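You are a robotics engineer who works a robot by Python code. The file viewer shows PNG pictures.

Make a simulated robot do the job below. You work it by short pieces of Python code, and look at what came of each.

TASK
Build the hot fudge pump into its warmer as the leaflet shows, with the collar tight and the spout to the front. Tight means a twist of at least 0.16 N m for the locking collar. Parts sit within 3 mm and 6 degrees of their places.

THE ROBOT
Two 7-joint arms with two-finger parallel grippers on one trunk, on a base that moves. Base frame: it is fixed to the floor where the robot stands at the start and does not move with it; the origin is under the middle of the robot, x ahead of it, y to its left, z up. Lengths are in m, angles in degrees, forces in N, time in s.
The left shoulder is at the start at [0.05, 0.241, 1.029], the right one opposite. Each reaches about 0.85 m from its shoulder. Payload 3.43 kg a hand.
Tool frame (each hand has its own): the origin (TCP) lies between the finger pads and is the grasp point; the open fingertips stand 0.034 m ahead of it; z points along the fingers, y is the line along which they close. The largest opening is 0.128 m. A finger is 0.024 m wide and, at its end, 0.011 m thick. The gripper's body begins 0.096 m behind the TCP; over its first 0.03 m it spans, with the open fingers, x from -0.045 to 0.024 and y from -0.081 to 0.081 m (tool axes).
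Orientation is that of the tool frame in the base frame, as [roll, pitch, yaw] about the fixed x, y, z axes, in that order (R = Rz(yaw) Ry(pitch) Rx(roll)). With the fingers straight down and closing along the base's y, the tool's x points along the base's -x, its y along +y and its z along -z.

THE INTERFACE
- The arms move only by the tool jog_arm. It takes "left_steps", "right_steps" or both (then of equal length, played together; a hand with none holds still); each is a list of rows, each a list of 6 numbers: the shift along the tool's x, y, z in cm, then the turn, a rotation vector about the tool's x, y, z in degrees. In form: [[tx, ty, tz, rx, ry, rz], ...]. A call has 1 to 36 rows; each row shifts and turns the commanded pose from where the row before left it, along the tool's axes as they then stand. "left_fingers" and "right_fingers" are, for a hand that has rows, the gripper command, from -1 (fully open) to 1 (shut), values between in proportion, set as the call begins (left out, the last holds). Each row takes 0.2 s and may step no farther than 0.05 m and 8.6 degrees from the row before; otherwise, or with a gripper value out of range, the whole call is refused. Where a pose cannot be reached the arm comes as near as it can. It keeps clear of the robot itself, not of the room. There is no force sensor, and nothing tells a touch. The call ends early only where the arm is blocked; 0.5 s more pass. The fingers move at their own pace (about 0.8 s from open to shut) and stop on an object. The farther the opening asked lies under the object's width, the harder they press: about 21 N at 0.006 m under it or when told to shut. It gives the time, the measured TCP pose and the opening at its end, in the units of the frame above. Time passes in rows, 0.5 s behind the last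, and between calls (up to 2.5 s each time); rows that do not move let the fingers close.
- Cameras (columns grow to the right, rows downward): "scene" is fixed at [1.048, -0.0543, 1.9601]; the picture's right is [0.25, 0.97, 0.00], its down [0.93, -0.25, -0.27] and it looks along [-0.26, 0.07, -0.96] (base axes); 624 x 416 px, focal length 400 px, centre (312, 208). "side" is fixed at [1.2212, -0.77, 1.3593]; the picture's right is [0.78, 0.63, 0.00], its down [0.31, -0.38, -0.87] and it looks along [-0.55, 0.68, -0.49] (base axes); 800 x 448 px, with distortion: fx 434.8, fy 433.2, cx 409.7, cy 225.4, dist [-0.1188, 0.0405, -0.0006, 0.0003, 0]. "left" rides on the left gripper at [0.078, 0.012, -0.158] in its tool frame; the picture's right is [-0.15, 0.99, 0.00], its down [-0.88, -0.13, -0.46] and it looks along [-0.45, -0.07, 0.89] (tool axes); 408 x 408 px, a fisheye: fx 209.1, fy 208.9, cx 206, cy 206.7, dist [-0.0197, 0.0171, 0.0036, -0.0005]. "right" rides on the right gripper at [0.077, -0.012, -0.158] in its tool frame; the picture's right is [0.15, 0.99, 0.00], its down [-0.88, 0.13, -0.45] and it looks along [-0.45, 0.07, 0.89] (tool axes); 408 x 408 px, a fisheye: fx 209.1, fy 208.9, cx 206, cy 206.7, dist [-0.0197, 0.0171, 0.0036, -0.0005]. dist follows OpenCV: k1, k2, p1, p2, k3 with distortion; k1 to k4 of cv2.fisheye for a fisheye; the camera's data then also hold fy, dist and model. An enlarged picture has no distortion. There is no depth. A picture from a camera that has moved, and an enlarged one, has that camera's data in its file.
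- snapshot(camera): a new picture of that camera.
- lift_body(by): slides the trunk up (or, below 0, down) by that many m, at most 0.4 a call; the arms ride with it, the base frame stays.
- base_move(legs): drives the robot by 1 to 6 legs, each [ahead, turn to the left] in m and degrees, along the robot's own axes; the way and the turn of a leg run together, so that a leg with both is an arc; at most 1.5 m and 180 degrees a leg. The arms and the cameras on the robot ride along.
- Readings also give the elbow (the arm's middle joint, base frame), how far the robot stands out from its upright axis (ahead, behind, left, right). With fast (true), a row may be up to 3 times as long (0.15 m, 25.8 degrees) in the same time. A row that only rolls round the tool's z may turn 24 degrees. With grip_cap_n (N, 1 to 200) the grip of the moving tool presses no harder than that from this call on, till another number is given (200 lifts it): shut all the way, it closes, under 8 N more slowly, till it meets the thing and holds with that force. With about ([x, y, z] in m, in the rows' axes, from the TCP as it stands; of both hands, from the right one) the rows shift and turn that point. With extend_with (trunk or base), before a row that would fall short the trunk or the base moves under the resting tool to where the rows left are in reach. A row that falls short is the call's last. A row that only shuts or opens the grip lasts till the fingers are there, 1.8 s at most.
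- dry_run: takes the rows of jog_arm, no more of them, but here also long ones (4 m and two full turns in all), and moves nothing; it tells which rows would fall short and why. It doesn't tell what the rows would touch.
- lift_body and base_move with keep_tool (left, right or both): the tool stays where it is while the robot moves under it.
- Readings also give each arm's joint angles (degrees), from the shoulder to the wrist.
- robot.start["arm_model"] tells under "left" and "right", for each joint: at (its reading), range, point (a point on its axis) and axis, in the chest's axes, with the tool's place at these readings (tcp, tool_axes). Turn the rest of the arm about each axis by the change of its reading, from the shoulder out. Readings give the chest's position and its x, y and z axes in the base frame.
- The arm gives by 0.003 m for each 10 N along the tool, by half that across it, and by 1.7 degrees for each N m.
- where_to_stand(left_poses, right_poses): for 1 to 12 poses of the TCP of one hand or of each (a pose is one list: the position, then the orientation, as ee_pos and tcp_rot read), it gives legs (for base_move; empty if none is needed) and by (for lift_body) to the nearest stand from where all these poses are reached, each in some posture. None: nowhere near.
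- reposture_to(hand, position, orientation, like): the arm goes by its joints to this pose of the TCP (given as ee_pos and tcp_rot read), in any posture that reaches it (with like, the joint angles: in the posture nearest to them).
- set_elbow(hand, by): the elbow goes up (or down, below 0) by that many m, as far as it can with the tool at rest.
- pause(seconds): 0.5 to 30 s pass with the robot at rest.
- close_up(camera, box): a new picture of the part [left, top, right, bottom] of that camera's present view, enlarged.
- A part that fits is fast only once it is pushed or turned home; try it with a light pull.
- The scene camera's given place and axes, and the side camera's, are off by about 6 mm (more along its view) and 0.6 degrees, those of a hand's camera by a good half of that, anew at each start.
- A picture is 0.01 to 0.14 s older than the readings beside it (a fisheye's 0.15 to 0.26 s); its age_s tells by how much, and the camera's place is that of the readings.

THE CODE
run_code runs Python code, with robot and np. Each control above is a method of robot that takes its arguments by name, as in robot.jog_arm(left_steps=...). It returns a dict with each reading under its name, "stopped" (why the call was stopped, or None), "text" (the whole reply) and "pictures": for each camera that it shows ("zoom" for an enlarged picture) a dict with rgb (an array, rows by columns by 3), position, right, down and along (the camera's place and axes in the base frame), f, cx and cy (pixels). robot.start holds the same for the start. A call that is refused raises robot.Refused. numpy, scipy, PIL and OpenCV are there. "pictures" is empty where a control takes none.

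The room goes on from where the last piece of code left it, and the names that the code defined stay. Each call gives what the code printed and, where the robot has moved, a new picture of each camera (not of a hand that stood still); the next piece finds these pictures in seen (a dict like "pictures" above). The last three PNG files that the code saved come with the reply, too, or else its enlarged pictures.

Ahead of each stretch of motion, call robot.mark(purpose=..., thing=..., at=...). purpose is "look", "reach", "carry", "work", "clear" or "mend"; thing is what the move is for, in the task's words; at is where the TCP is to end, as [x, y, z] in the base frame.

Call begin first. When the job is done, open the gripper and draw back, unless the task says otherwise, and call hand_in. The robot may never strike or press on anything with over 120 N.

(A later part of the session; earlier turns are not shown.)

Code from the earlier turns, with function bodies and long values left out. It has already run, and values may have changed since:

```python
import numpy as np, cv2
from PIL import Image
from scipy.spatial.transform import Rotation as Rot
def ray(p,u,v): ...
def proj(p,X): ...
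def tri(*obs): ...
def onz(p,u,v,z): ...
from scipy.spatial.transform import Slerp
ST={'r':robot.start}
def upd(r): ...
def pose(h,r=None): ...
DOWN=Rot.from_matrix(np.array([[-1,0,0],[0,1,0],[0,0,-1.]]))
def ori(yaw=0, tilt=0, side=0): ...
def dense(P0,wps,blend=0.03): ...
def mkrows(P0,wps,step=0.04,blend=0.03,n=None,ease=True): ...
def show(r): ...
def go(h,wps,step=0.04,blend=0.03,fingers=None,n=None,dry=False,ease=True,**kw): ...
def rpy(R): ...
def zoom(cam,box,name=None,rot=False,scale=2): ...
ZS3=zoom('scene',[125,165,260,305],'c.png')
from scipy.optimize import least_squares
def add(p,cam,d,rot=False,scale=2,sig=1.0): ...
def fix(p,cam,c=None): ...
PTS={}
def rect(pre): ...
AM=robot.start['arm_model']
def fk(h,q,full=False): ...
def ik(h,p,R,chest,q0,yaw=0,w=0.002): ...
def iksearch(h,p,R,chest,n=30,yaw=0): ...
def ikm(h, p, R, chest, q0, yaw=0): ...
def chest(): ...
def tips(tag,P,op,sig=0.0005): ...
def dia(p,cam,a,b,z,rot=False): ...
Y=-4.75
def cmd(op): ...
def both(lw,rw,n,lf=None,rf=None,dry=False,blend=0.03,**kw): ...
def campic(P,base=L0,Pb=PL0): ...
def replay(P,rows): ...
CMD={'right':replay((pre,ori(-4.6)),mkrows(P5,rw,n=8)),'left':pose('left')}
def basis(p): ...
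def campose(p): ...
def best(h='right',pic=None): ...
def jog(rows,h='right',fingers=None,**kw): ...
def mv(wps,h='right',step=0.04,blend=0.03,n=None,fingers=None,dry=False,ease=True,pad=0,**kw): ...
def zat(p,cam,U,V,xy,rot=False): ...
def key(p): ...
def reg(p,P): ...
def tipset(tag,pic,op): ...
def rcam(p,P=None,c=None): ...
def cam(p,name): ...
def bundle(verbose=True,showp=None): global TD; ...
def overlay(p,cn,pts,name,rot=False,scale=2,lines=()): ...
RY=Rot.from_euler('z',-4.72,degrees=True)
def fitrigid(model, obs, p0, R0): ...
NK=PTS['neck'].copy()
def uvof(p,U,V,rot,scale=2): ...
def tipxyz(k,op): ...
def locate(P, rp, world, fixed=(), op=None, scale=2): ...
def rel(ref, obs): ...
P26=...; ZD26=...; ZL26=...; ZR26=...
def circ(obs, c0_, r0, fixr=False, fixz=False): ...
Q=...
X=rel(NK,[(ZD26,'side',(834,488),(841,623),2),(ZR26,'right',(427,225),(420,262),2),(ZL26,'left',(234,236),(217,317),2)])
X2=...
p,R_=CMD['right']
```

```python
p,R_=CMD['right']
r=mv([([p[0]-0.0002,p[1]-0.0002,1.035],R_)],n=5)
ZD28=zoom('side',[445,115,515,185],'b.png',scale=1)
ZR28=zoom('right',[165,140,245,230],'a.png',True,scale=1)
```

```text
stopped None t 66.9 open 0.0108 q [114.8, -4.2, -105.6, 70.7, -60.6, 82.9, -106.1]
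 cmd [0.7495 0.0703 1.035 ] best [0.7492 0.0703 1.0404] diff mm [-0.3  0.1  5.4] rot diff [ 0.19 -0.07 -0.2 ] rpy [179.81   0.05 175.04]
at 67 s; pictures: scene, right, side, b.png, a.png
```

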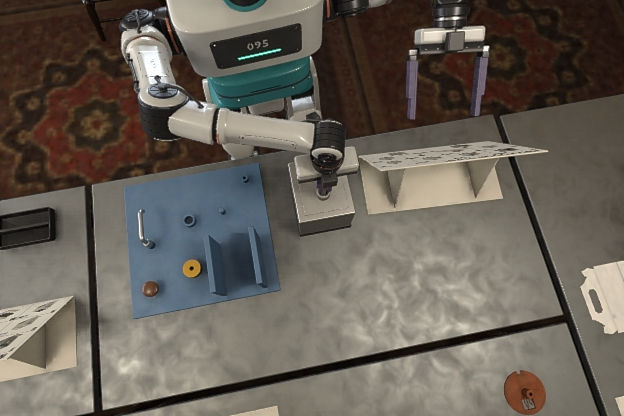

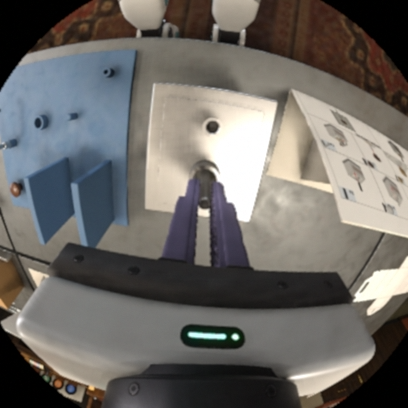

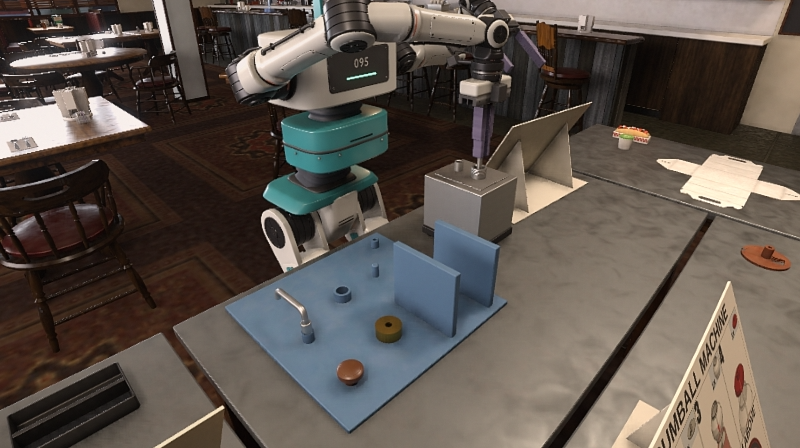

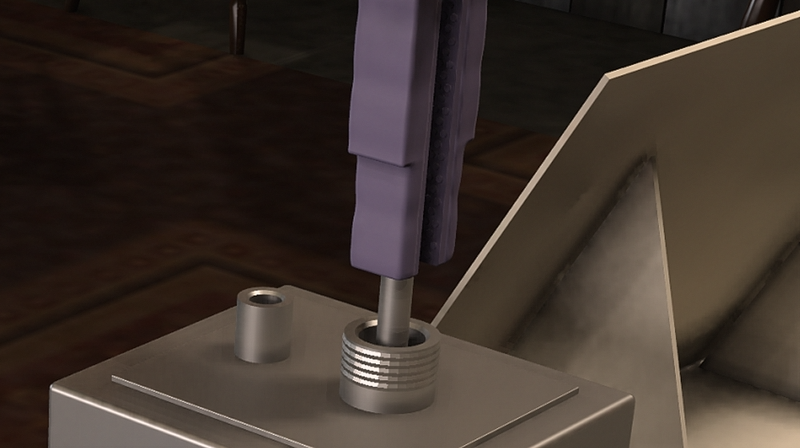

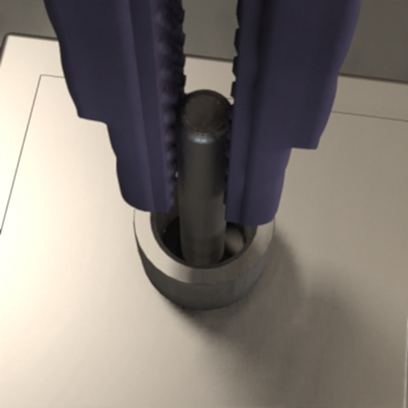

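```python
CL=PTS['collar'].copy()
w1=onz(cam(ZS3,'scene'),690/2,419/2,0.931);w2=onz(cam(ZS3,'scene'),729/2,757/2,0.931)
n_=RY.apply([0,1,0]);print(w1,w2,'wall to collar axis',(w1-CL)@n_,(w2-CL)@n_)
p,R_=CMD['right'];RC=ori(Y-90)
wp=[([p[0],p[1],1.105],R_),([0.79,-0.17,1.07],ori(Y-55)),([CL[0],CL[1],1.02],RC),([CL[0],CL[1],0.862],RC)]
print(mv(wp+[([CL[0],CL[1],0.826],RC)],dry=True))
```

```text
[ 0.7661 -0.2587  0.931 ] [ 0.9131 -0.2719  0.931 ] wall to collar axis 0.07115493635067362 0.0701072500194768
21 every row is in reach
True
at 67 s; pictures: scene, side
```

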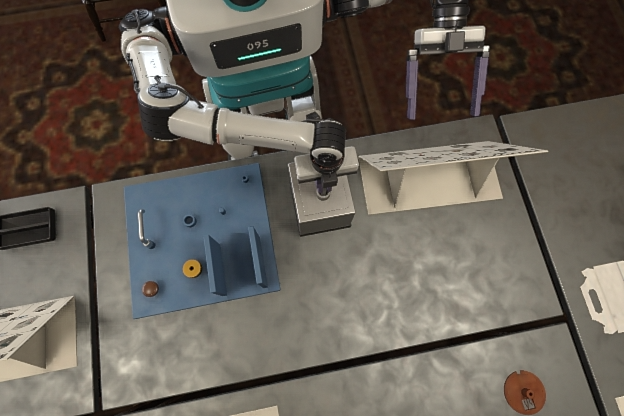

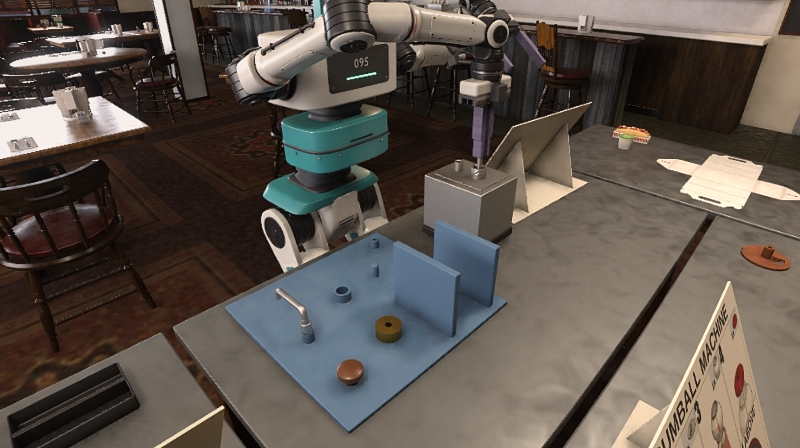

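```python
robot.mark(purpose='clear',thing='plunger',at=[float(p[0]),float(p[1]),1.10])
r=mv([(p+[0,0,0.005],R_)],n=1,pad=1,fingers=cmd(0.03))
ZD29=zoom('side',[445,115,515,185],'c.png',scale=1)
robot.mark(purpose='reach',thing='locking collar',at=[float(CL[0]),float(CL[1]),0.826])
r=mv(wp,step=0.042,fingers=cmd(0.072))
P30=best()
ZR30=zoom('right',[150,125,265,235],'a.png',True)
ZD30=zoom('side',[330,270,464,360],'b.png')
```

```text
stopped None t 67.6 open 0.0301 q [114.8, -4.0, -105.6, 71.1, -60.7, 82.9, -105.9]
 cmd [0.7495 0.0703 1.04  ] best [0.7481 0.0682 1.039 ] diff mm [-1.4 -2.  -1. ] rot diff [ 0.16  0.   -0.24] rpy [179.84  -0.02 175.01]
stopped None t 71.9 open 0.0712 q [101.3, 46.1, -122.6, 80.5, -77.3, 67.8, -56.0]
 cmd [ 0.8176 -0.3344  0.862 ] best [ 0.8199 -0.3384  0.8642] diff mm [ 2.3 -4.   2.2] rot diff [ 0.05  0.23 -0.18] rpy [-179.77   -0.03   85.07]
at 72 s; pictures: scene, right, side, c.png, a.png, b.png
```

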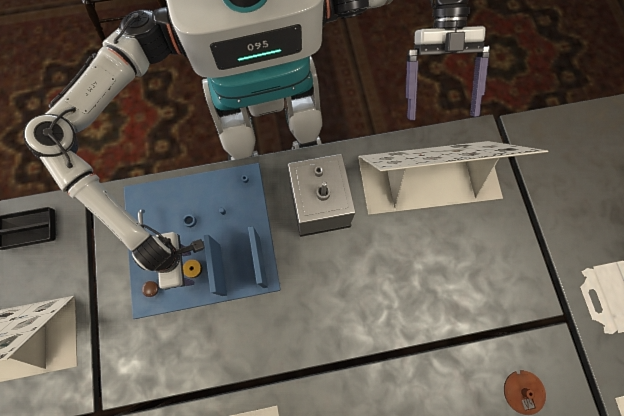

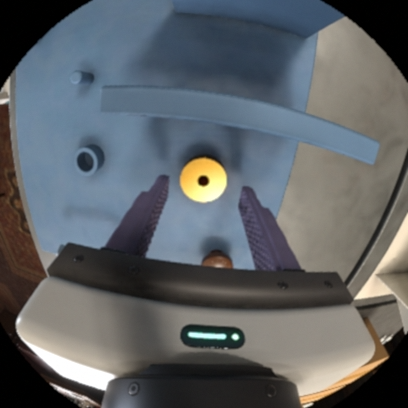

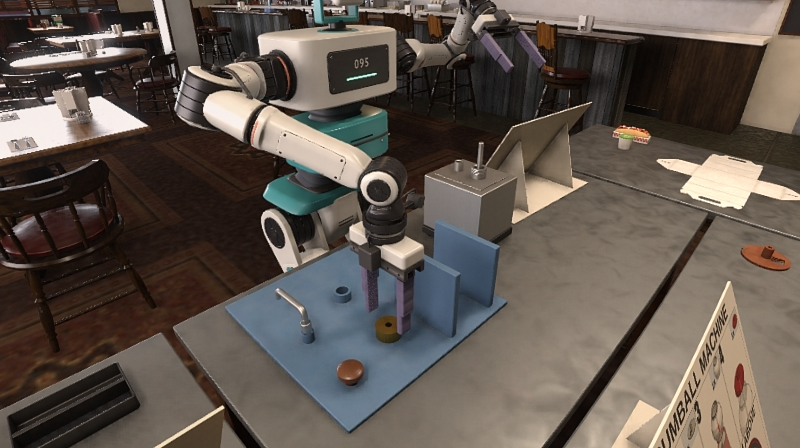

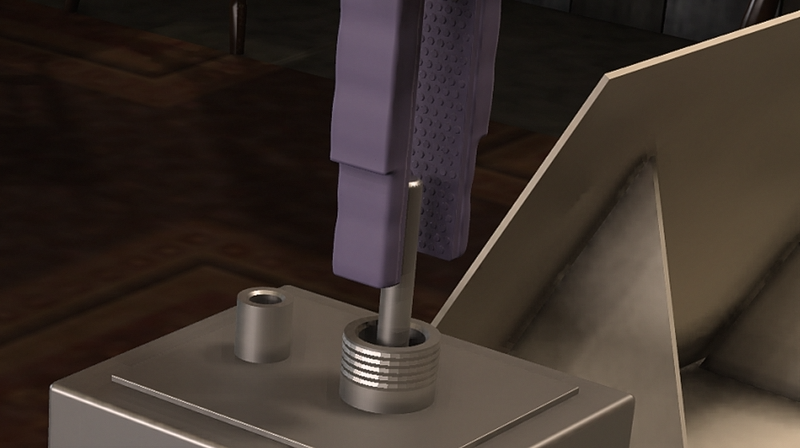

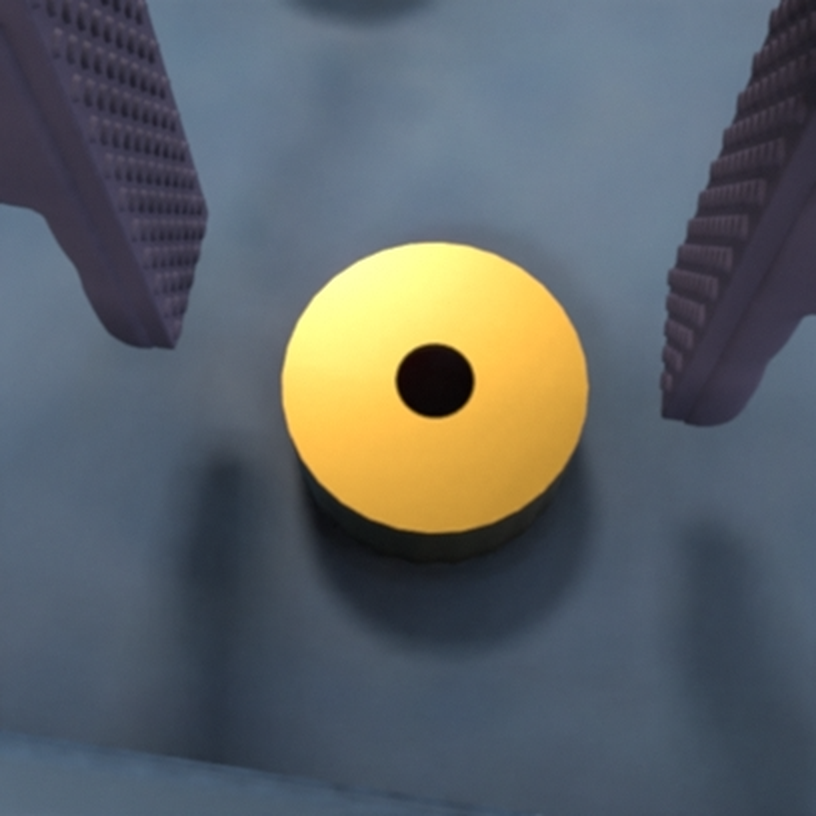

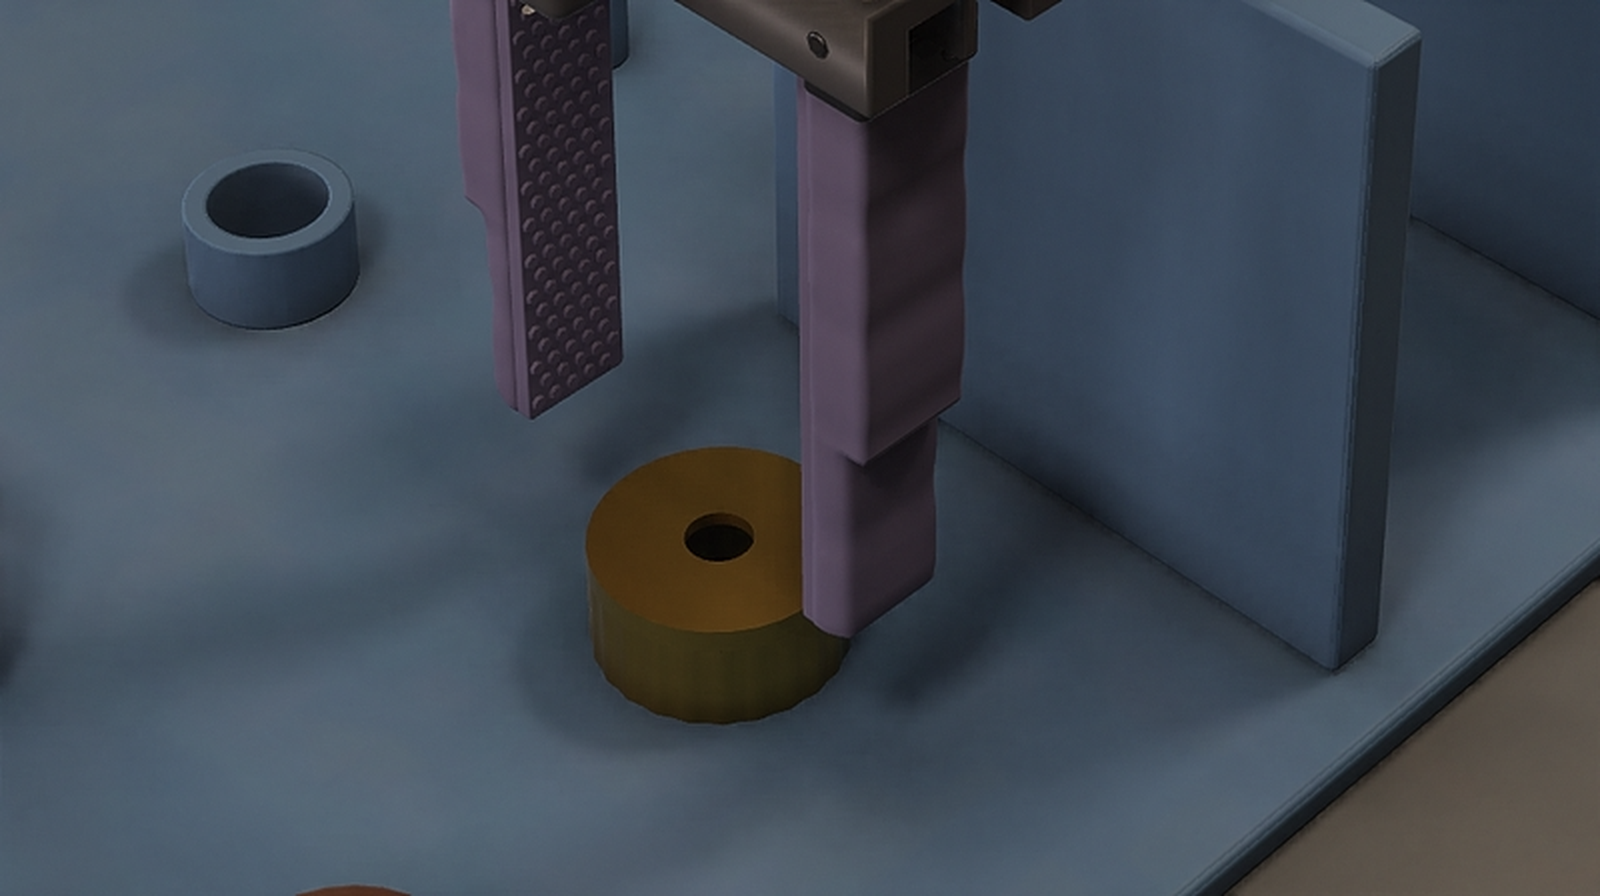

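```python
Q=locate(P30,ZR30,{'collar':(435,380)},[(ZD30,'side','Rf',531,418,2),(ZD30,'side','Rn',622,360,2),(ZD30,'side','Lf',804,612,2)],0.0712)
CMD['right']=(Q[0]-[0,0,0.0005],Rot.from_rotvec(np.radians([0.03,0.12,-0.15]))*CMD['right'][1])
e=np.array([CL[0],CL[1],0.8258])-Q[0];print(e*1000)
p,R_=CMD['right']
r=mv([(p+e,RC)],n=4)
P31=best()
ZR31=zoom('right',[150,135,265,245],'a.png',True)
ZD31=zoom('side',[330,280,464,360],'b.png',scale=1)
ZS31=zoom('scene',[290,160,360,210],'c.png')
```

```text
res [-0.3  0.3 -0.2 -0.3 -0.4 -0.1  0.3  0.3 -0.3 -0.4  0.  -0.  -0.  -0. ] 
hand [ 0.8197 -0.3387  0.8642] minus cmd [ 2.1 -4.3  2.2] [-179.77   -0.03   85.07]
[ -2.0575   4.3369 -38.434 ]
stopped None t 73.2 open 0.0735 q [98.0, 43.6, -122.3, 78.0, -76.7, 67.5, -56.0]
 cmd [ 0.8176 -0.3344  0.8253] best [ 0.8145 -0.3283  0.844 ] diff mm [-3.1  6.1 18.7] rot diff [-0.26  2.3  -0.25] rpy [-177.73    0.46   85.01]
at 74 s; pictures: scene, right, side, a.png, b.png, c.png
```

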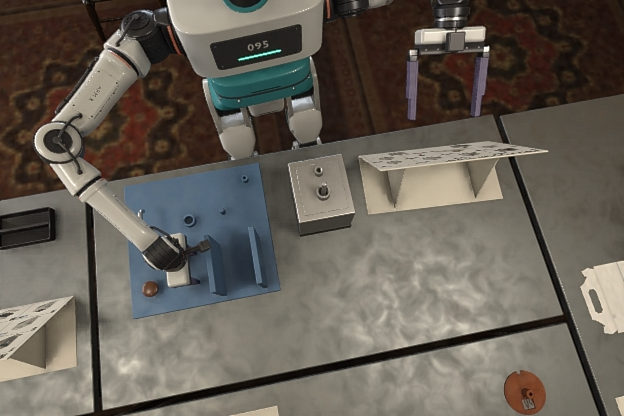

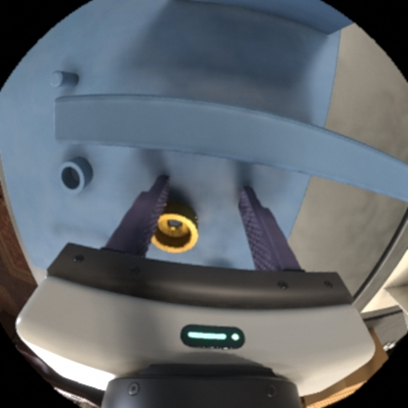

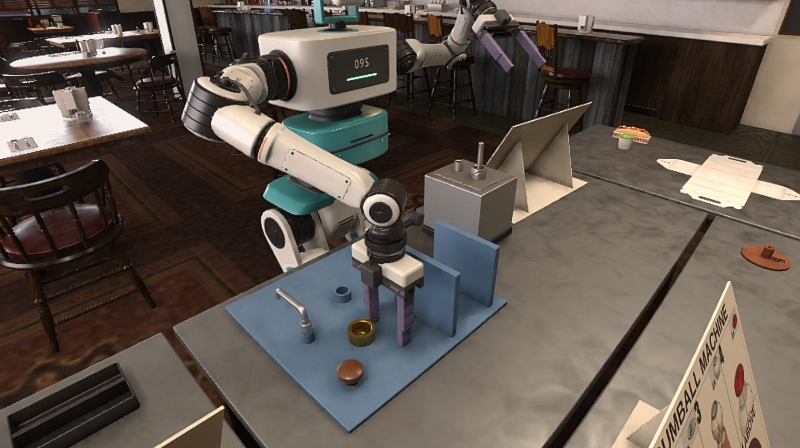

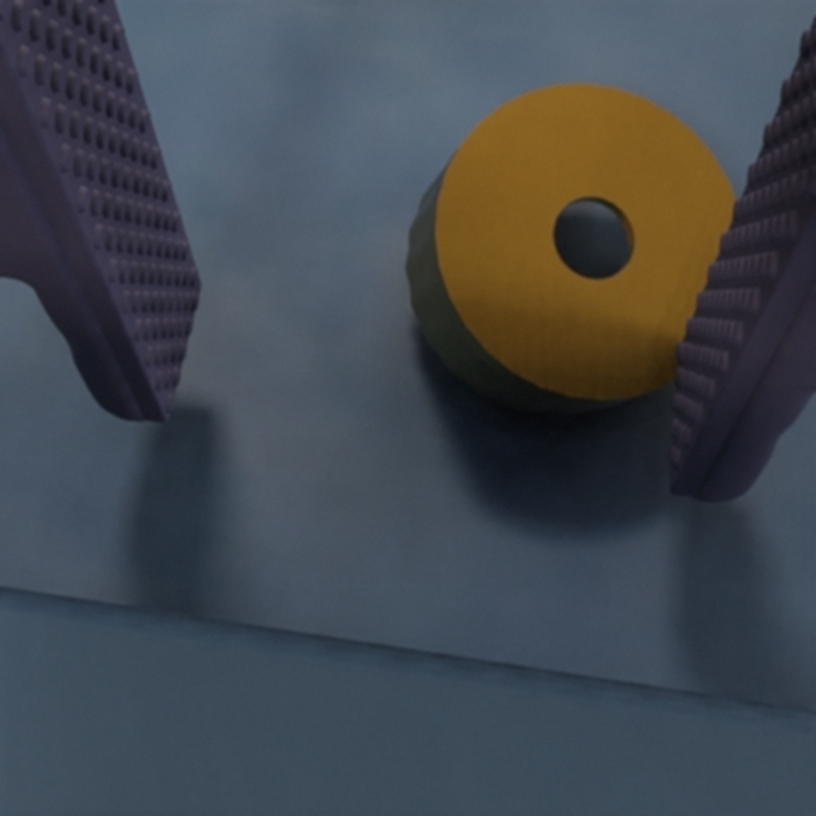

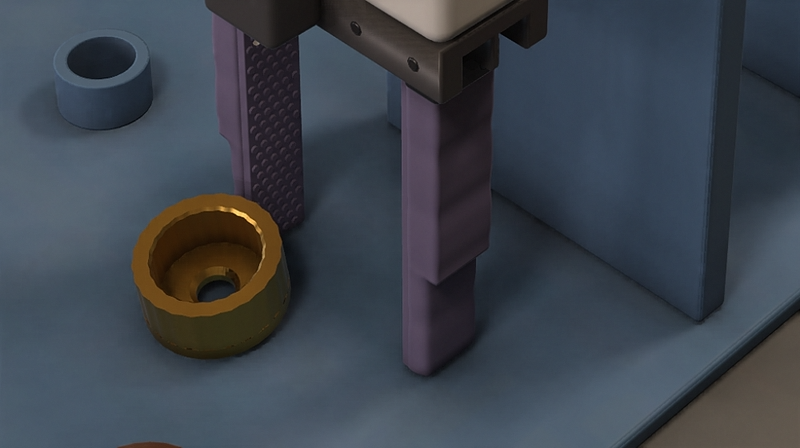

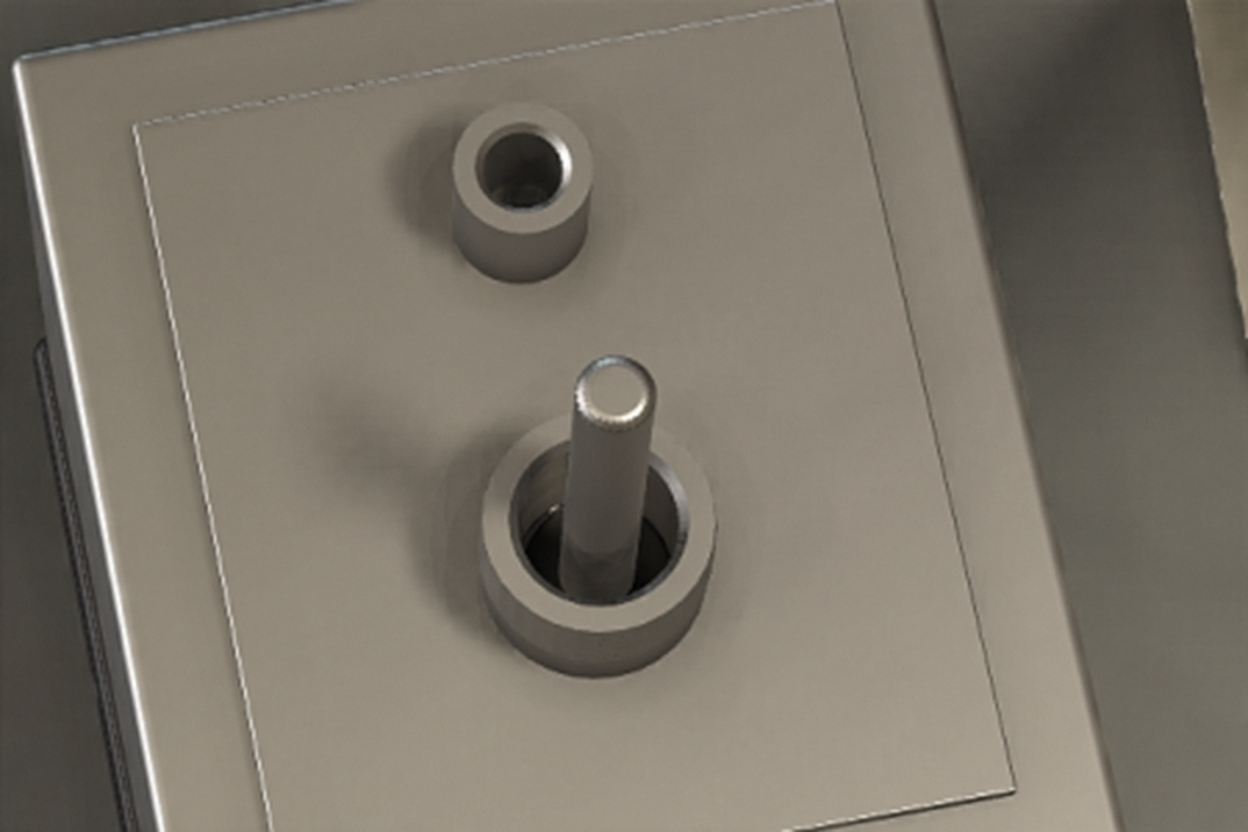

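```python
print(ST['r']['text'])
print(np.round(mkrows((p,R_),[(p+e,RC)],n=4),3))
s=robot.snapshot(camera='right');print(s['text']);print(campose(s['pictures']['right'])[0],rpy(campose(s['pictures']['right'])[1]))
Image.fromarray(ST['r']['pictures']['side']['rgb'][150:420,250:520]).resize((810,810),Image.LANCZOS).save('a.png')
Image.fromarray(ST['r']['pictures']['right']['rgb']).rotate(180).resize((816,816),Image.LANCZOS).save('b.png')
ZD32=zoom('side',[300,170,500,400],'c.png')
```

```text
clock: 73.2
left_ee_pos: [0.6856, 0.3515, 1.1898]
left_tcp_rot: [-179.7, 52.6, 168.1]
left_opening: 0.1281
left_joint angles: [140.3, 100.6, -94.4, 135.8, -86.5, 80.5, -152.6]
left_elbow: [0.3316, 0.5479, 1.1439]
right_ee_pos: [0.8147, -0.3288, 0.8442]
right_tcp_rot: [-177.8, 0.5, 85.0]
right_opening: 0.0735
right_joint angles: [98.0, 43.6, -122.3, 78.0, -76.7, 67.5, -56.0]
right_elbow: [0.5768, -0.4491, 1.1989]
right joints allow a turn about the tool's z of: [230.0, -110.0]
trunk travel left (down, up): [-0.348, 0.053]
robot x, y, heading: [0.2953, -0.0028, -0.7]
stands out: [0.593, 0.28, 0.614, 0.512]
chest position: [0.294, 0.0014, 1.1779]
chest axes: [[0.9999, -0.0112, 0.0034], [0.0112, 0.9999, -0.0022], [-0.0034, 0.0022, 1.0]]
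[[ 0.076 -0.043  0.705 -0.022 -0.004 -0.027]
 [ 0.138 -0.078  1.281 -0.041 -0.007 -0.05 ]
 [ 0.138 -0.079  1.281 -0.041 -0.007 -0.05 ]
 [ 0.062 -0.036  0.577 -0.018 -0.003 -0.022]]
taken
[ 0.8165 -0.3322  0.8254] [179.9998541859381, 0.10807248527296831, 85.34344351025884]
Traceback (most recent call last):
  File "code64", line 5, in <module>
    Image.fromarray(ST['r']['pictures']['side']['rgb'][150:420,250:520]).resize((810,810),Image.LANCZOS).save('a.png')
                    ~~~~~~~~~~~~~~~~~~~^^^^^^^^
KeyError: 'side'
at 74 s; pictures: none, as the robot has not moved
```

```python
P32=campose(s['pictures']['right'])
ZD32=zoom('side',[290,280,424,400],'a.png')
ZR32=zoom('right',[120,170,260,280],'b.png',True)
ZS32=zoom('scene',[110,170,290,320],'c.png')
```

```text
at 74 s; pictures: a.png, b.png, c.png
```

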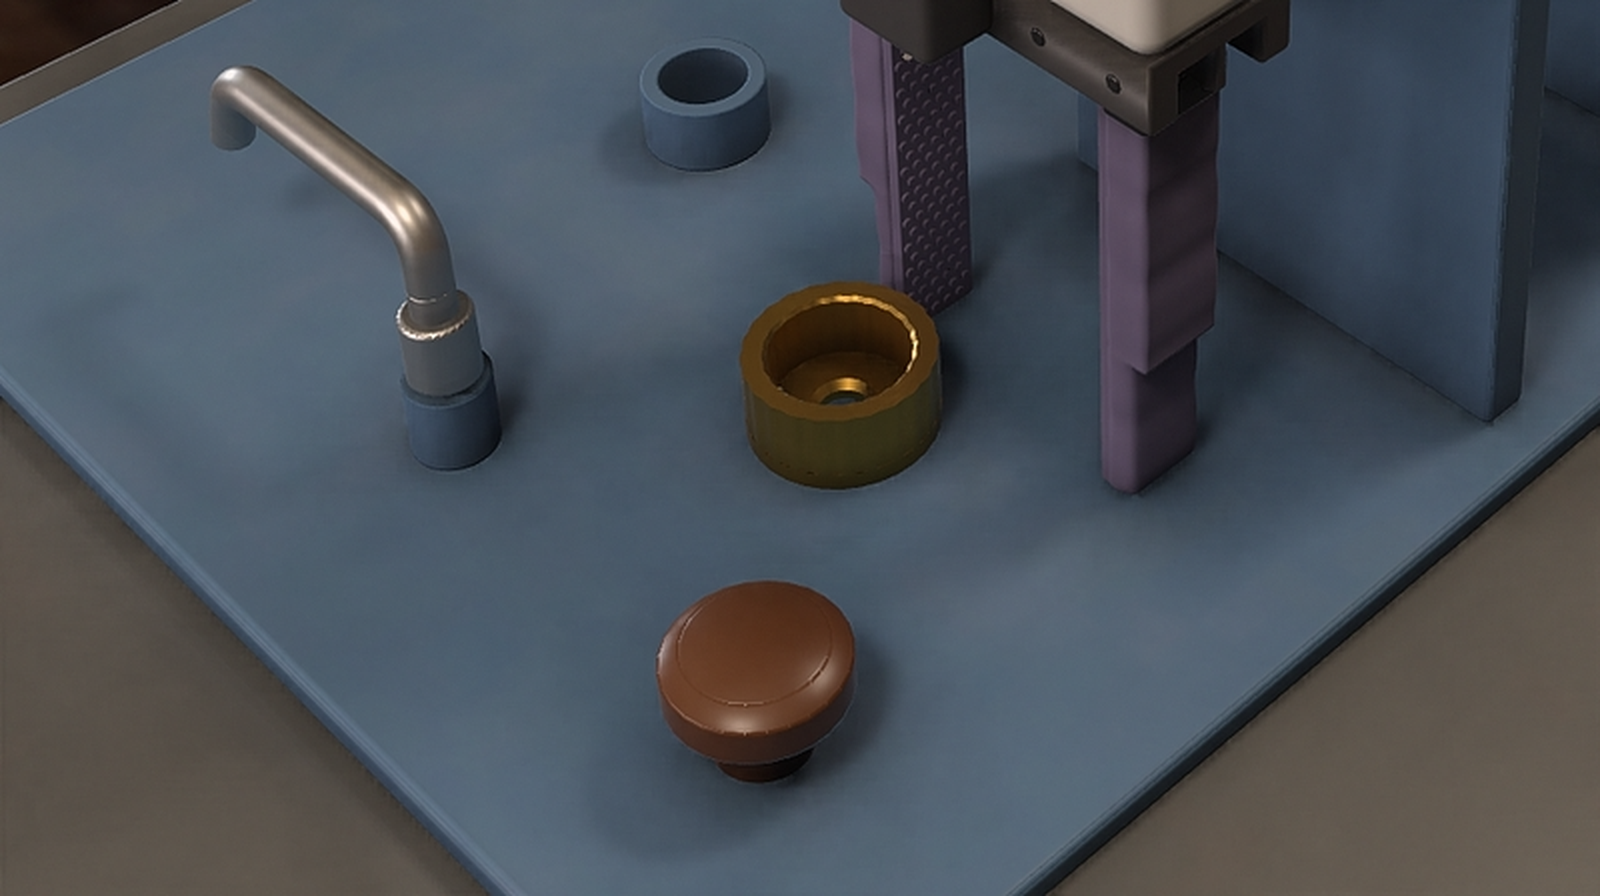

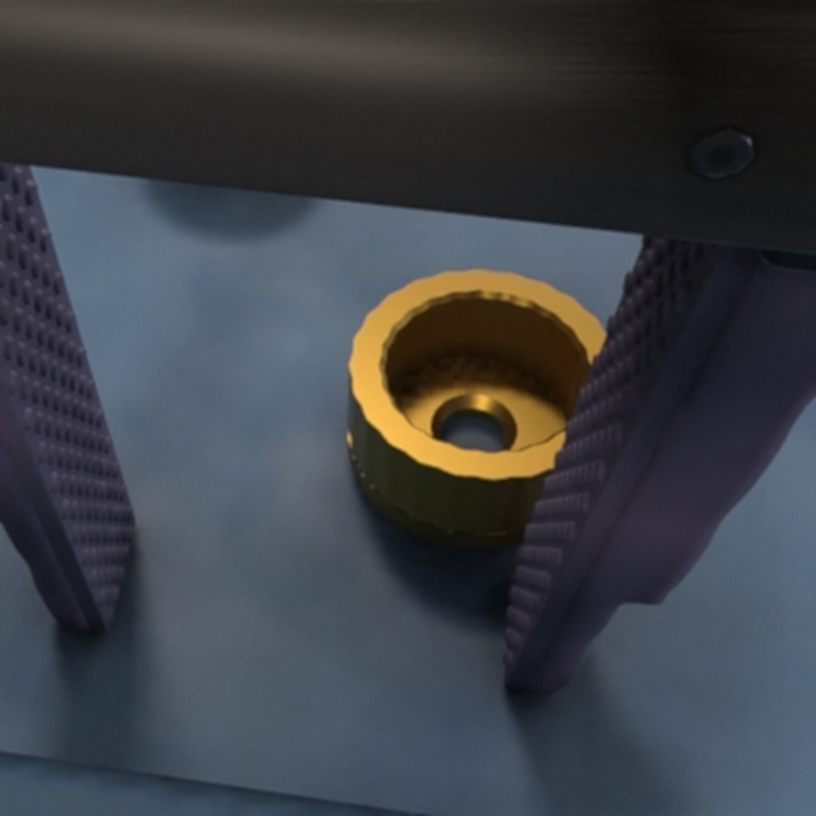

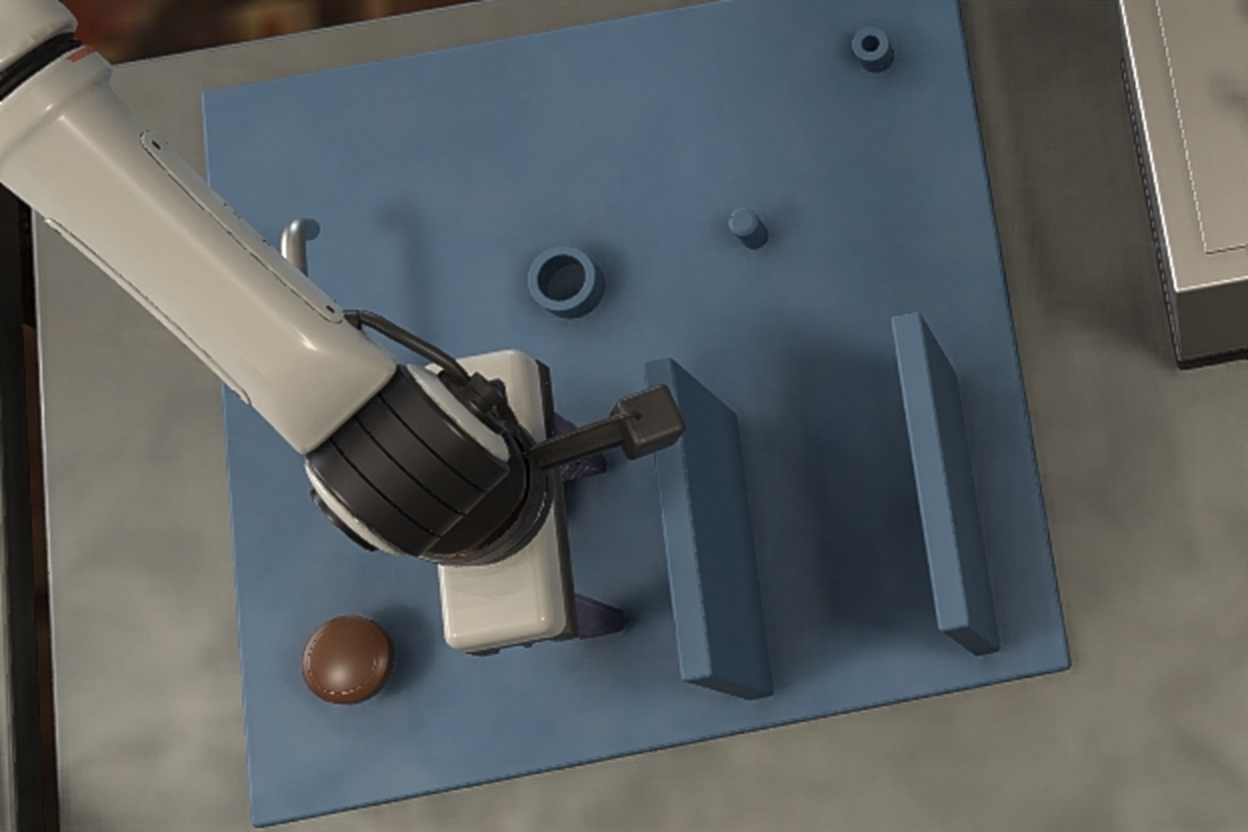

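```python
Q=locate(P32,ZR32,{},[(ZD32,'side','Rn',971,290,2),(ZD32,'side','Lf',1103,478,2)],0.0712)
C2,e_=tri((cam(ZD32,'side'),841/2,348/2),(cam(ZR32,'right'),*uvof(ZR32,484,370,True)));print(C2,e_)
ch,hy=np.array([0.296,-0.001,1.178]),-0.65
def rx(a):return Rot.from_euler('x',a,degrees=True)
def ry(a):return Rot.from_euler('y',a,degrees=True)
def rz(a):return Rot.from_euler('z',a,degrees=True)
def track(h,P0,wps,q,n=8):
    f,L=dense(P0,wps,0.03);worst=0;mm=999;lo,hi=np.array(AM[h]['range']).T
    for t in np.linspace(0,L,n+1)[1:]:
        p_,R2=f(t);q,e=ikm(h,p_,R2,ch,q,hy);worst=max(worst,e);mm=min(mm,np.minimum(q-lo,hi-q).min())
    return q,worst,mm
qR=np.array(ST['r']['right_joint angles']);qL=np.array(ST['r']['left_joint angles'])
for M,sl,roll in[([0.68,-0.08,1.15],0,0),([0.68,-0.1,1.17],20,0),([0.66,-0.08,1.17],20,-30),([0.66,-0.08,1.17],20,30)]:
    G=rx(sl)*ry(roll);RR=G*rx(90)*ori(-90);RL=G*rx(-90)*DOWN;M=np.array(M)
    a=track('right',([0.8,-0.38,0.98],ori(-95)),[(M-RR.apply([0,0,.0255]),RR)],qR)
    b=track('left',pose('left'),[(M-RL.apply([0,0,.0255]),RL)],qL)
    c_=track('left',(M,RL),[([NK[0],NK[1],1.1],ori(0))],b[0])
    print(M,sl,roll)
    for h,x in(('right',a),('left',b),('left',c_)):print('   ',h,np.round(x[0]),round(x[1],1),round(x[2]),fk(h,x[0],True)[2][3]+ch)
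```

```text
res [ 0.2  0.2  0.6 -0.4 -0.6 -0.8 -0.1 -0.   0.1 -0. ] 
hand [ 0.8159 -0.3329  0.8253] minus cmd [-1.7  1.5  0. ] [-180.      0.11   85.34]
[ 0.7865 -0.3724  0.8133] [0.00016937794042472894, 0.0001693779404248548]
[ 0.68 -0.08  1.15] 0 0
    right [ 91.  73. -96. 117.   2.  46. -97.] 0.0 27 [ 0.4568 -0.5324  1.1772]
    left [  65.   47.  -66.  120.  -43.   24. -147.] 0.0 9 [0.5539 0.4528 1.0886]
    left [ 121.   22. -103.   89.  -62.   90. -115.] 0.0 25 [0.6014 0.3371 1.3258]
[ 0.68 -0.1   1.17] 20 0
    right [  80.   71.  -97.  114.   26.   57. -123.] 0.0 30 [ 0.4615 -0.5296  1.1549]
    left [ 105.   42.  -92.  117.  -44.   27. -124.] 0.0 9 [0.5804 0.4338 1.2414]
    left [ 128.   20. -113.   89.  -54.   84. -119.] 0.0 31 [0.5848 0.3265 1.357 ]
[ 0.66 -0.08  1.17] 20 -30
    right [  59.   71.  -74.  120.   18.   50. -148.] 0.0 24 [ 0.4502 -0.5293  1.1217]
    left [ 100.   47.  -85.  122.  -52.   30. -147.] 0.0 8 [0.5675 0.4538 1.2197]
    left [ 127.   20. -111.   89.  -56.   85. -118.] 0.0 24 [0.5885 0.3293 1.3504]
[ 0.66 -0.08  1.17] 20 30
    right [ 81.  72. -99. 120.  28.  53. -97.] 0.0 24 [ 0.4606 -0.53    1.1562]
    left [110.  47. -96. 122. -39.  25. -97.] 0.0 10 [0.559  0.4537 1.2521]
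    left [ 126.   20. -110.   89.  -56.   85. -118.] 0.0 28 [0.5894 0.33   1.3487]
at 74 s; pictures: none, as the robot has not moved
```

```python
p,R_=CMD['right'];e=np.array([C2[0],C2[1],0.8258])-Q[0]
robot.mark(purpose='mend',thing='locking collar',at=[float(C2[0]),float(C2[1]),0.826])
r=mv([(p+[e[0]+0.003,0.001,0.003],R_),(p+e,R_)],n=7,blend=0.015,fingers=cmd(0.086))
P33=best()
ZR33=zoom('right',[140,135,275,250],'a.png',True)
ZD33=zoom('side',[300,280,434,380],'b.png',scale=1)
```

```text
stopped None t 75.7 open 0.0852 q [98.6, 53.4, -124.3, 86.4, -82.5, 63.2, -56.3]
 cmd [ 0.7882 -0.3739  0.8258] best [ 0.7842 -0.3721  0.8259] diff mm [-3.9  1.9  0.1] rot diff [-0.09 -0.01  0.08] rpy [179.98   0.08  85.33]
at 76 s; pictures: scene, right, side, a.png, b.png
```

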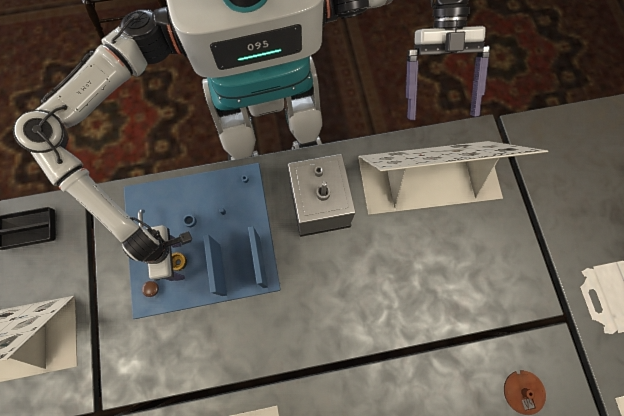

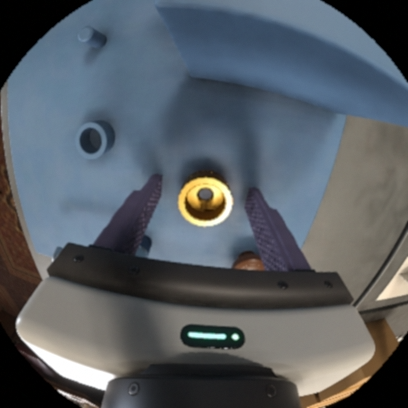

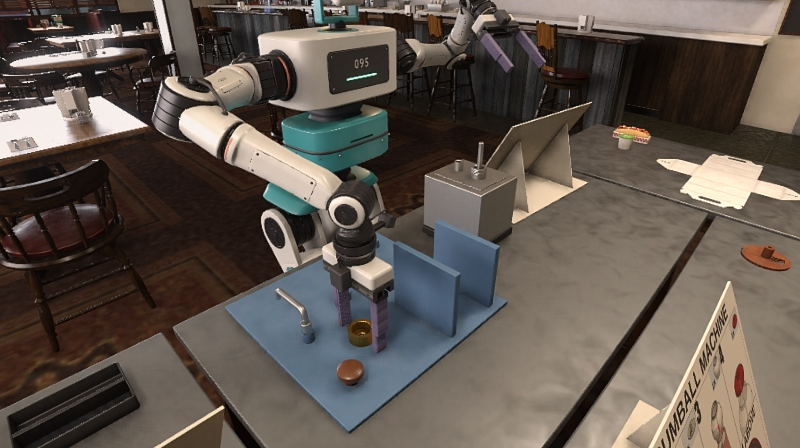

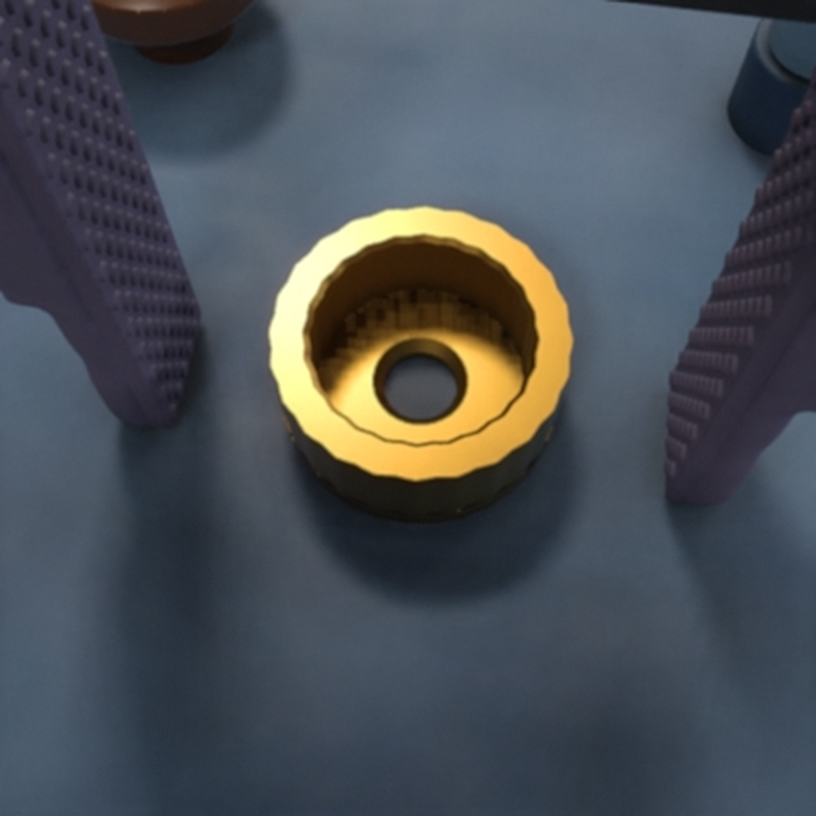

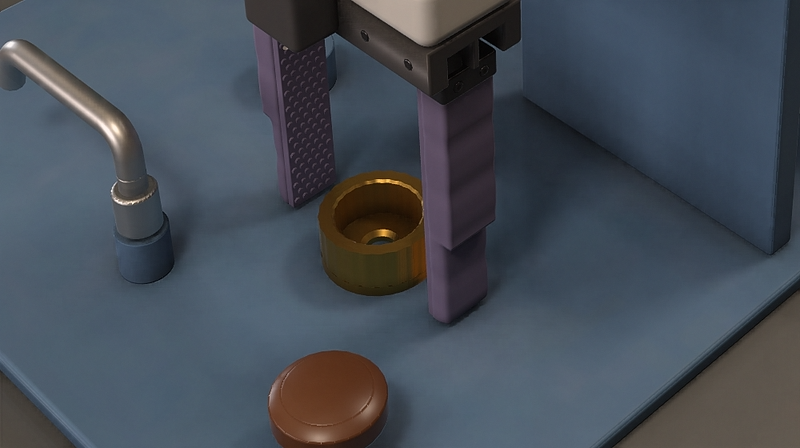

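```python
X=onz(rcam(ZR33,P33),*uvof(ZR33,422,337,True),0.8133);print('in tool',P33[1].inv().apply(X-P33[0]))
r=jog([[0]*6],fingers=1)
ZR34=zoom('right',[160,155,250,245],'a.png',True)
CMD['right']=(best()[0],CMD['right'][1]);CMD['left']=pose('left')
def mv2(lw,rw,n,lf=None,rf=None,dry=False,blend=0.04,**kw):
    lr=mkrows(CMD['left'],lw,n=n,blend=blend);rr=mkrows(CMD['right'],rw,n=n,blend=blend)
    for rows in(lr,rr):
        A=np.array(rows);assert np.linalg.norm(A[:,:3],axis=1).max()<5 and np.linalg.norm(A[:,3:],axis=1).max()<8.6,(np.linalg.norm(A[:,:3],axis=1).max(),np.linalg.norm(A[:,3:],axis=1).max())
    a=dict(left_steps=lr,right_steps=rr)
    if dry: r=robot.dry_run(**a);print(r['text']);return 'every row' in r['text']
    if lf is not None:a['left_fingers']=float(lf)
    if rf is not None:a['right_fingers']=float(rf)
    r=upd(robot.jog_arm(**a,**kw));CMD['left']=replay(CMD['left'],lr);CMD['right']=replay(CMD['right'],rr);show(r)
    print('cmd L',CMD['left'][0],'cmd R',CMD['right'][0]);return r
M=np.array([0.68,-0.08,1.15]);G=rx(15);RR=G*rx(90)*ori(-90);RL=G*rx(-90)*DOWN
p,R_=CMD['right']
rw=[(p+[0,0,0.15],R_),(M-RR.apply([0,0,.0255]),RR)]
lw=[([0.68,0.2,1.24],Slerp([0,1],Rot.concatenate([CMD['left'][1],RL]))(0.65)),(M-RL.apply([0,0,.0255+0.07]),RL)]
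print(mv2(lw,rw,23,dry=True))
```

```text
in tool [-0.0027  0.0009  0.0126]
stopped None t 77.1 open 0.0492 q [98.7, 53.4, -124.3, 86.4, -82.5, 63.3, -56.3]
 cmd [ 0.7882 -0.3739  0.8258] best [ 0.7843 -0.372   0.826 ] diff mm [-3.9  1.9  0.2] rot diff [-0.12 -0.07  0.07] rpy [179.92   0.12  85.32]
every row is in reach
True
at 77 s; pictures: scene, right, side, a.png
```

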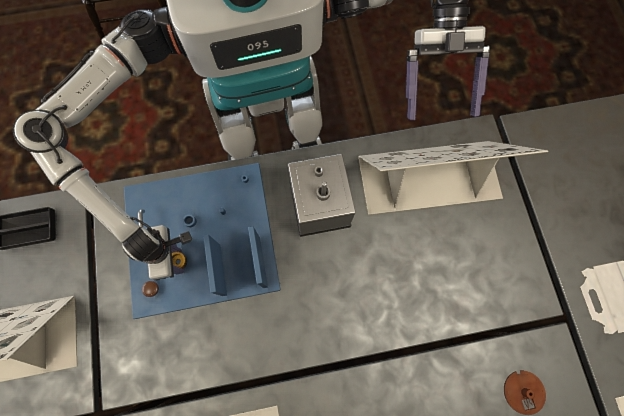

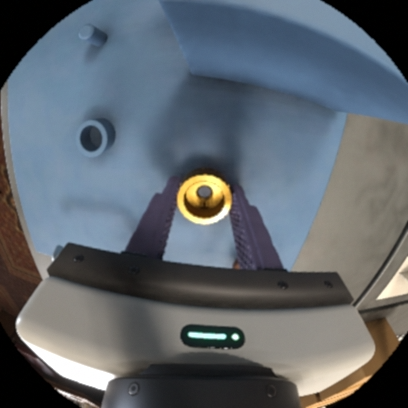

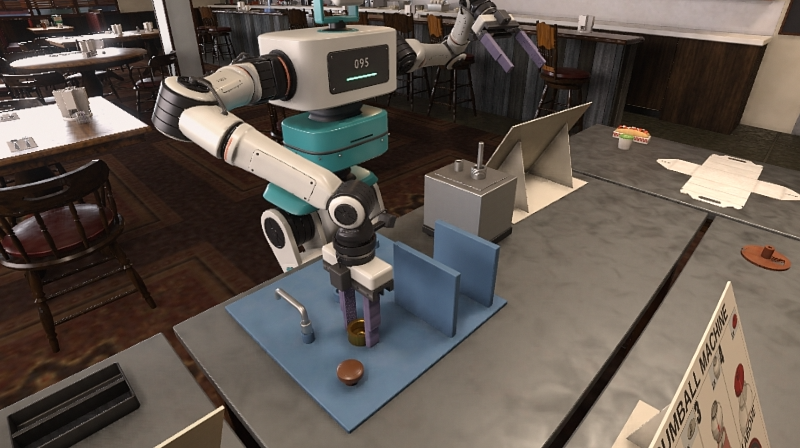

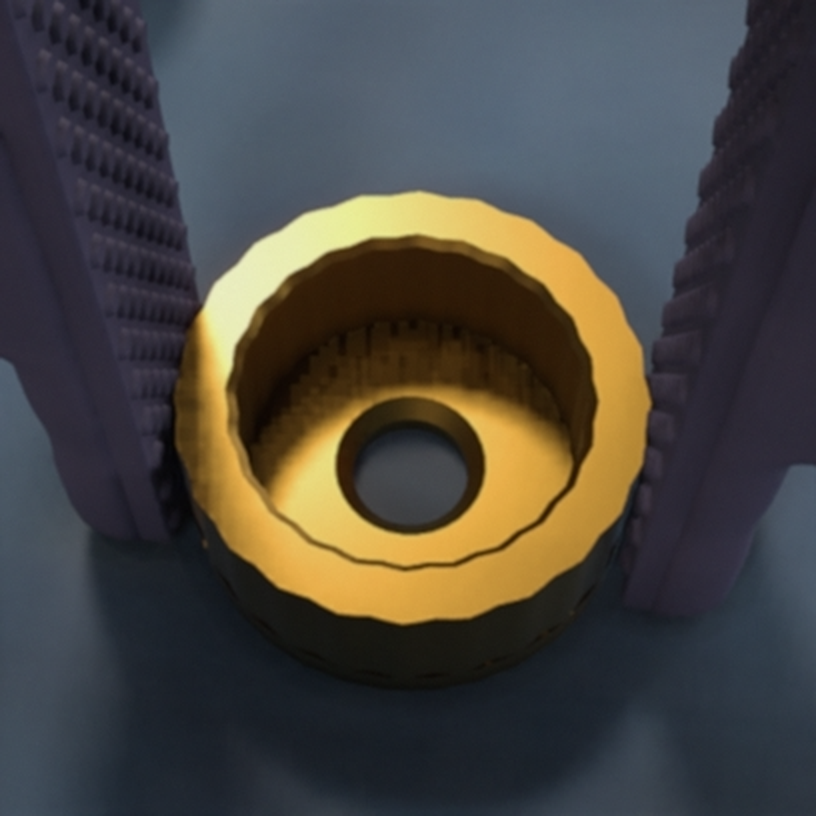

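```python
KP=np.array([[x,y,z] for x in(-.045,.03) for y in(-.085,.085) for z in(-.16,-.096)]+[[0,-.075,.034],[0,.075,.034],[.11,0,-.17],[0,0,-.28]])
for h,w in(('left',lw),('right',rw)):
    f,L=dense(CMD[h],w,0.04);print(h,[round(float((f(t)[0]+f(t)[1].apply(KP))[:,2].min()),3) for t in np.linspace(0,L,12)])
robot.mark(purpose='mend',thing='locking collar',at=[float(x) for x in rw[-1][0]])
r=mv2(lw,rw,23,lf=cmd(0.085))
P35=best();PL35=pose('left')
ZL35=zoom('left',[150,105,270,225],'a.png',True)
ZR35=zoom('right',[135,120,275,260],'b.png',True)
```

```text
left [1.17, 1.167, 1.164, 1.162, 1.161, 1.161, 1.162, 1.157, 1.142, 1.124, 1.108, 1.093]
right [0.792, 0.861, 0.927, 0.958, 0.978, 1.0, 1.023, 1.048, 1.073, 1.074, 1.07, 1.059]
stopped None t 82.2
left [0.6826, 0.0112, 1.1733] [-105.2, -0.5, -179.8] open 0.0846 q [108.8, 59.1, -100.5, 120.6, -18.4, 32.2, -153.8] elb [0.5207, 0.4924, 1.2313]
right [0.6802, -0.1043, 1.1409] [-0.1, -75.1, -89.9] open 0.0492 q [80.2, 69.8, -97.3, 115.2, 21.3, 51.8, -120.9] elb [0.4653, -0.531, 1.1513]
base [0.2953, -0.0028, -0.7] chest [0.2969, -0.0004, 1.1772] out [0.451, 0.28, 0.561, 0.59]
cmd L [0.68   0.0122 1.1747] cmd R [ 0.68   -0.1046  1.1434]
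at 82 s; pictures: scene, right, left, side, a.png, b.png
```

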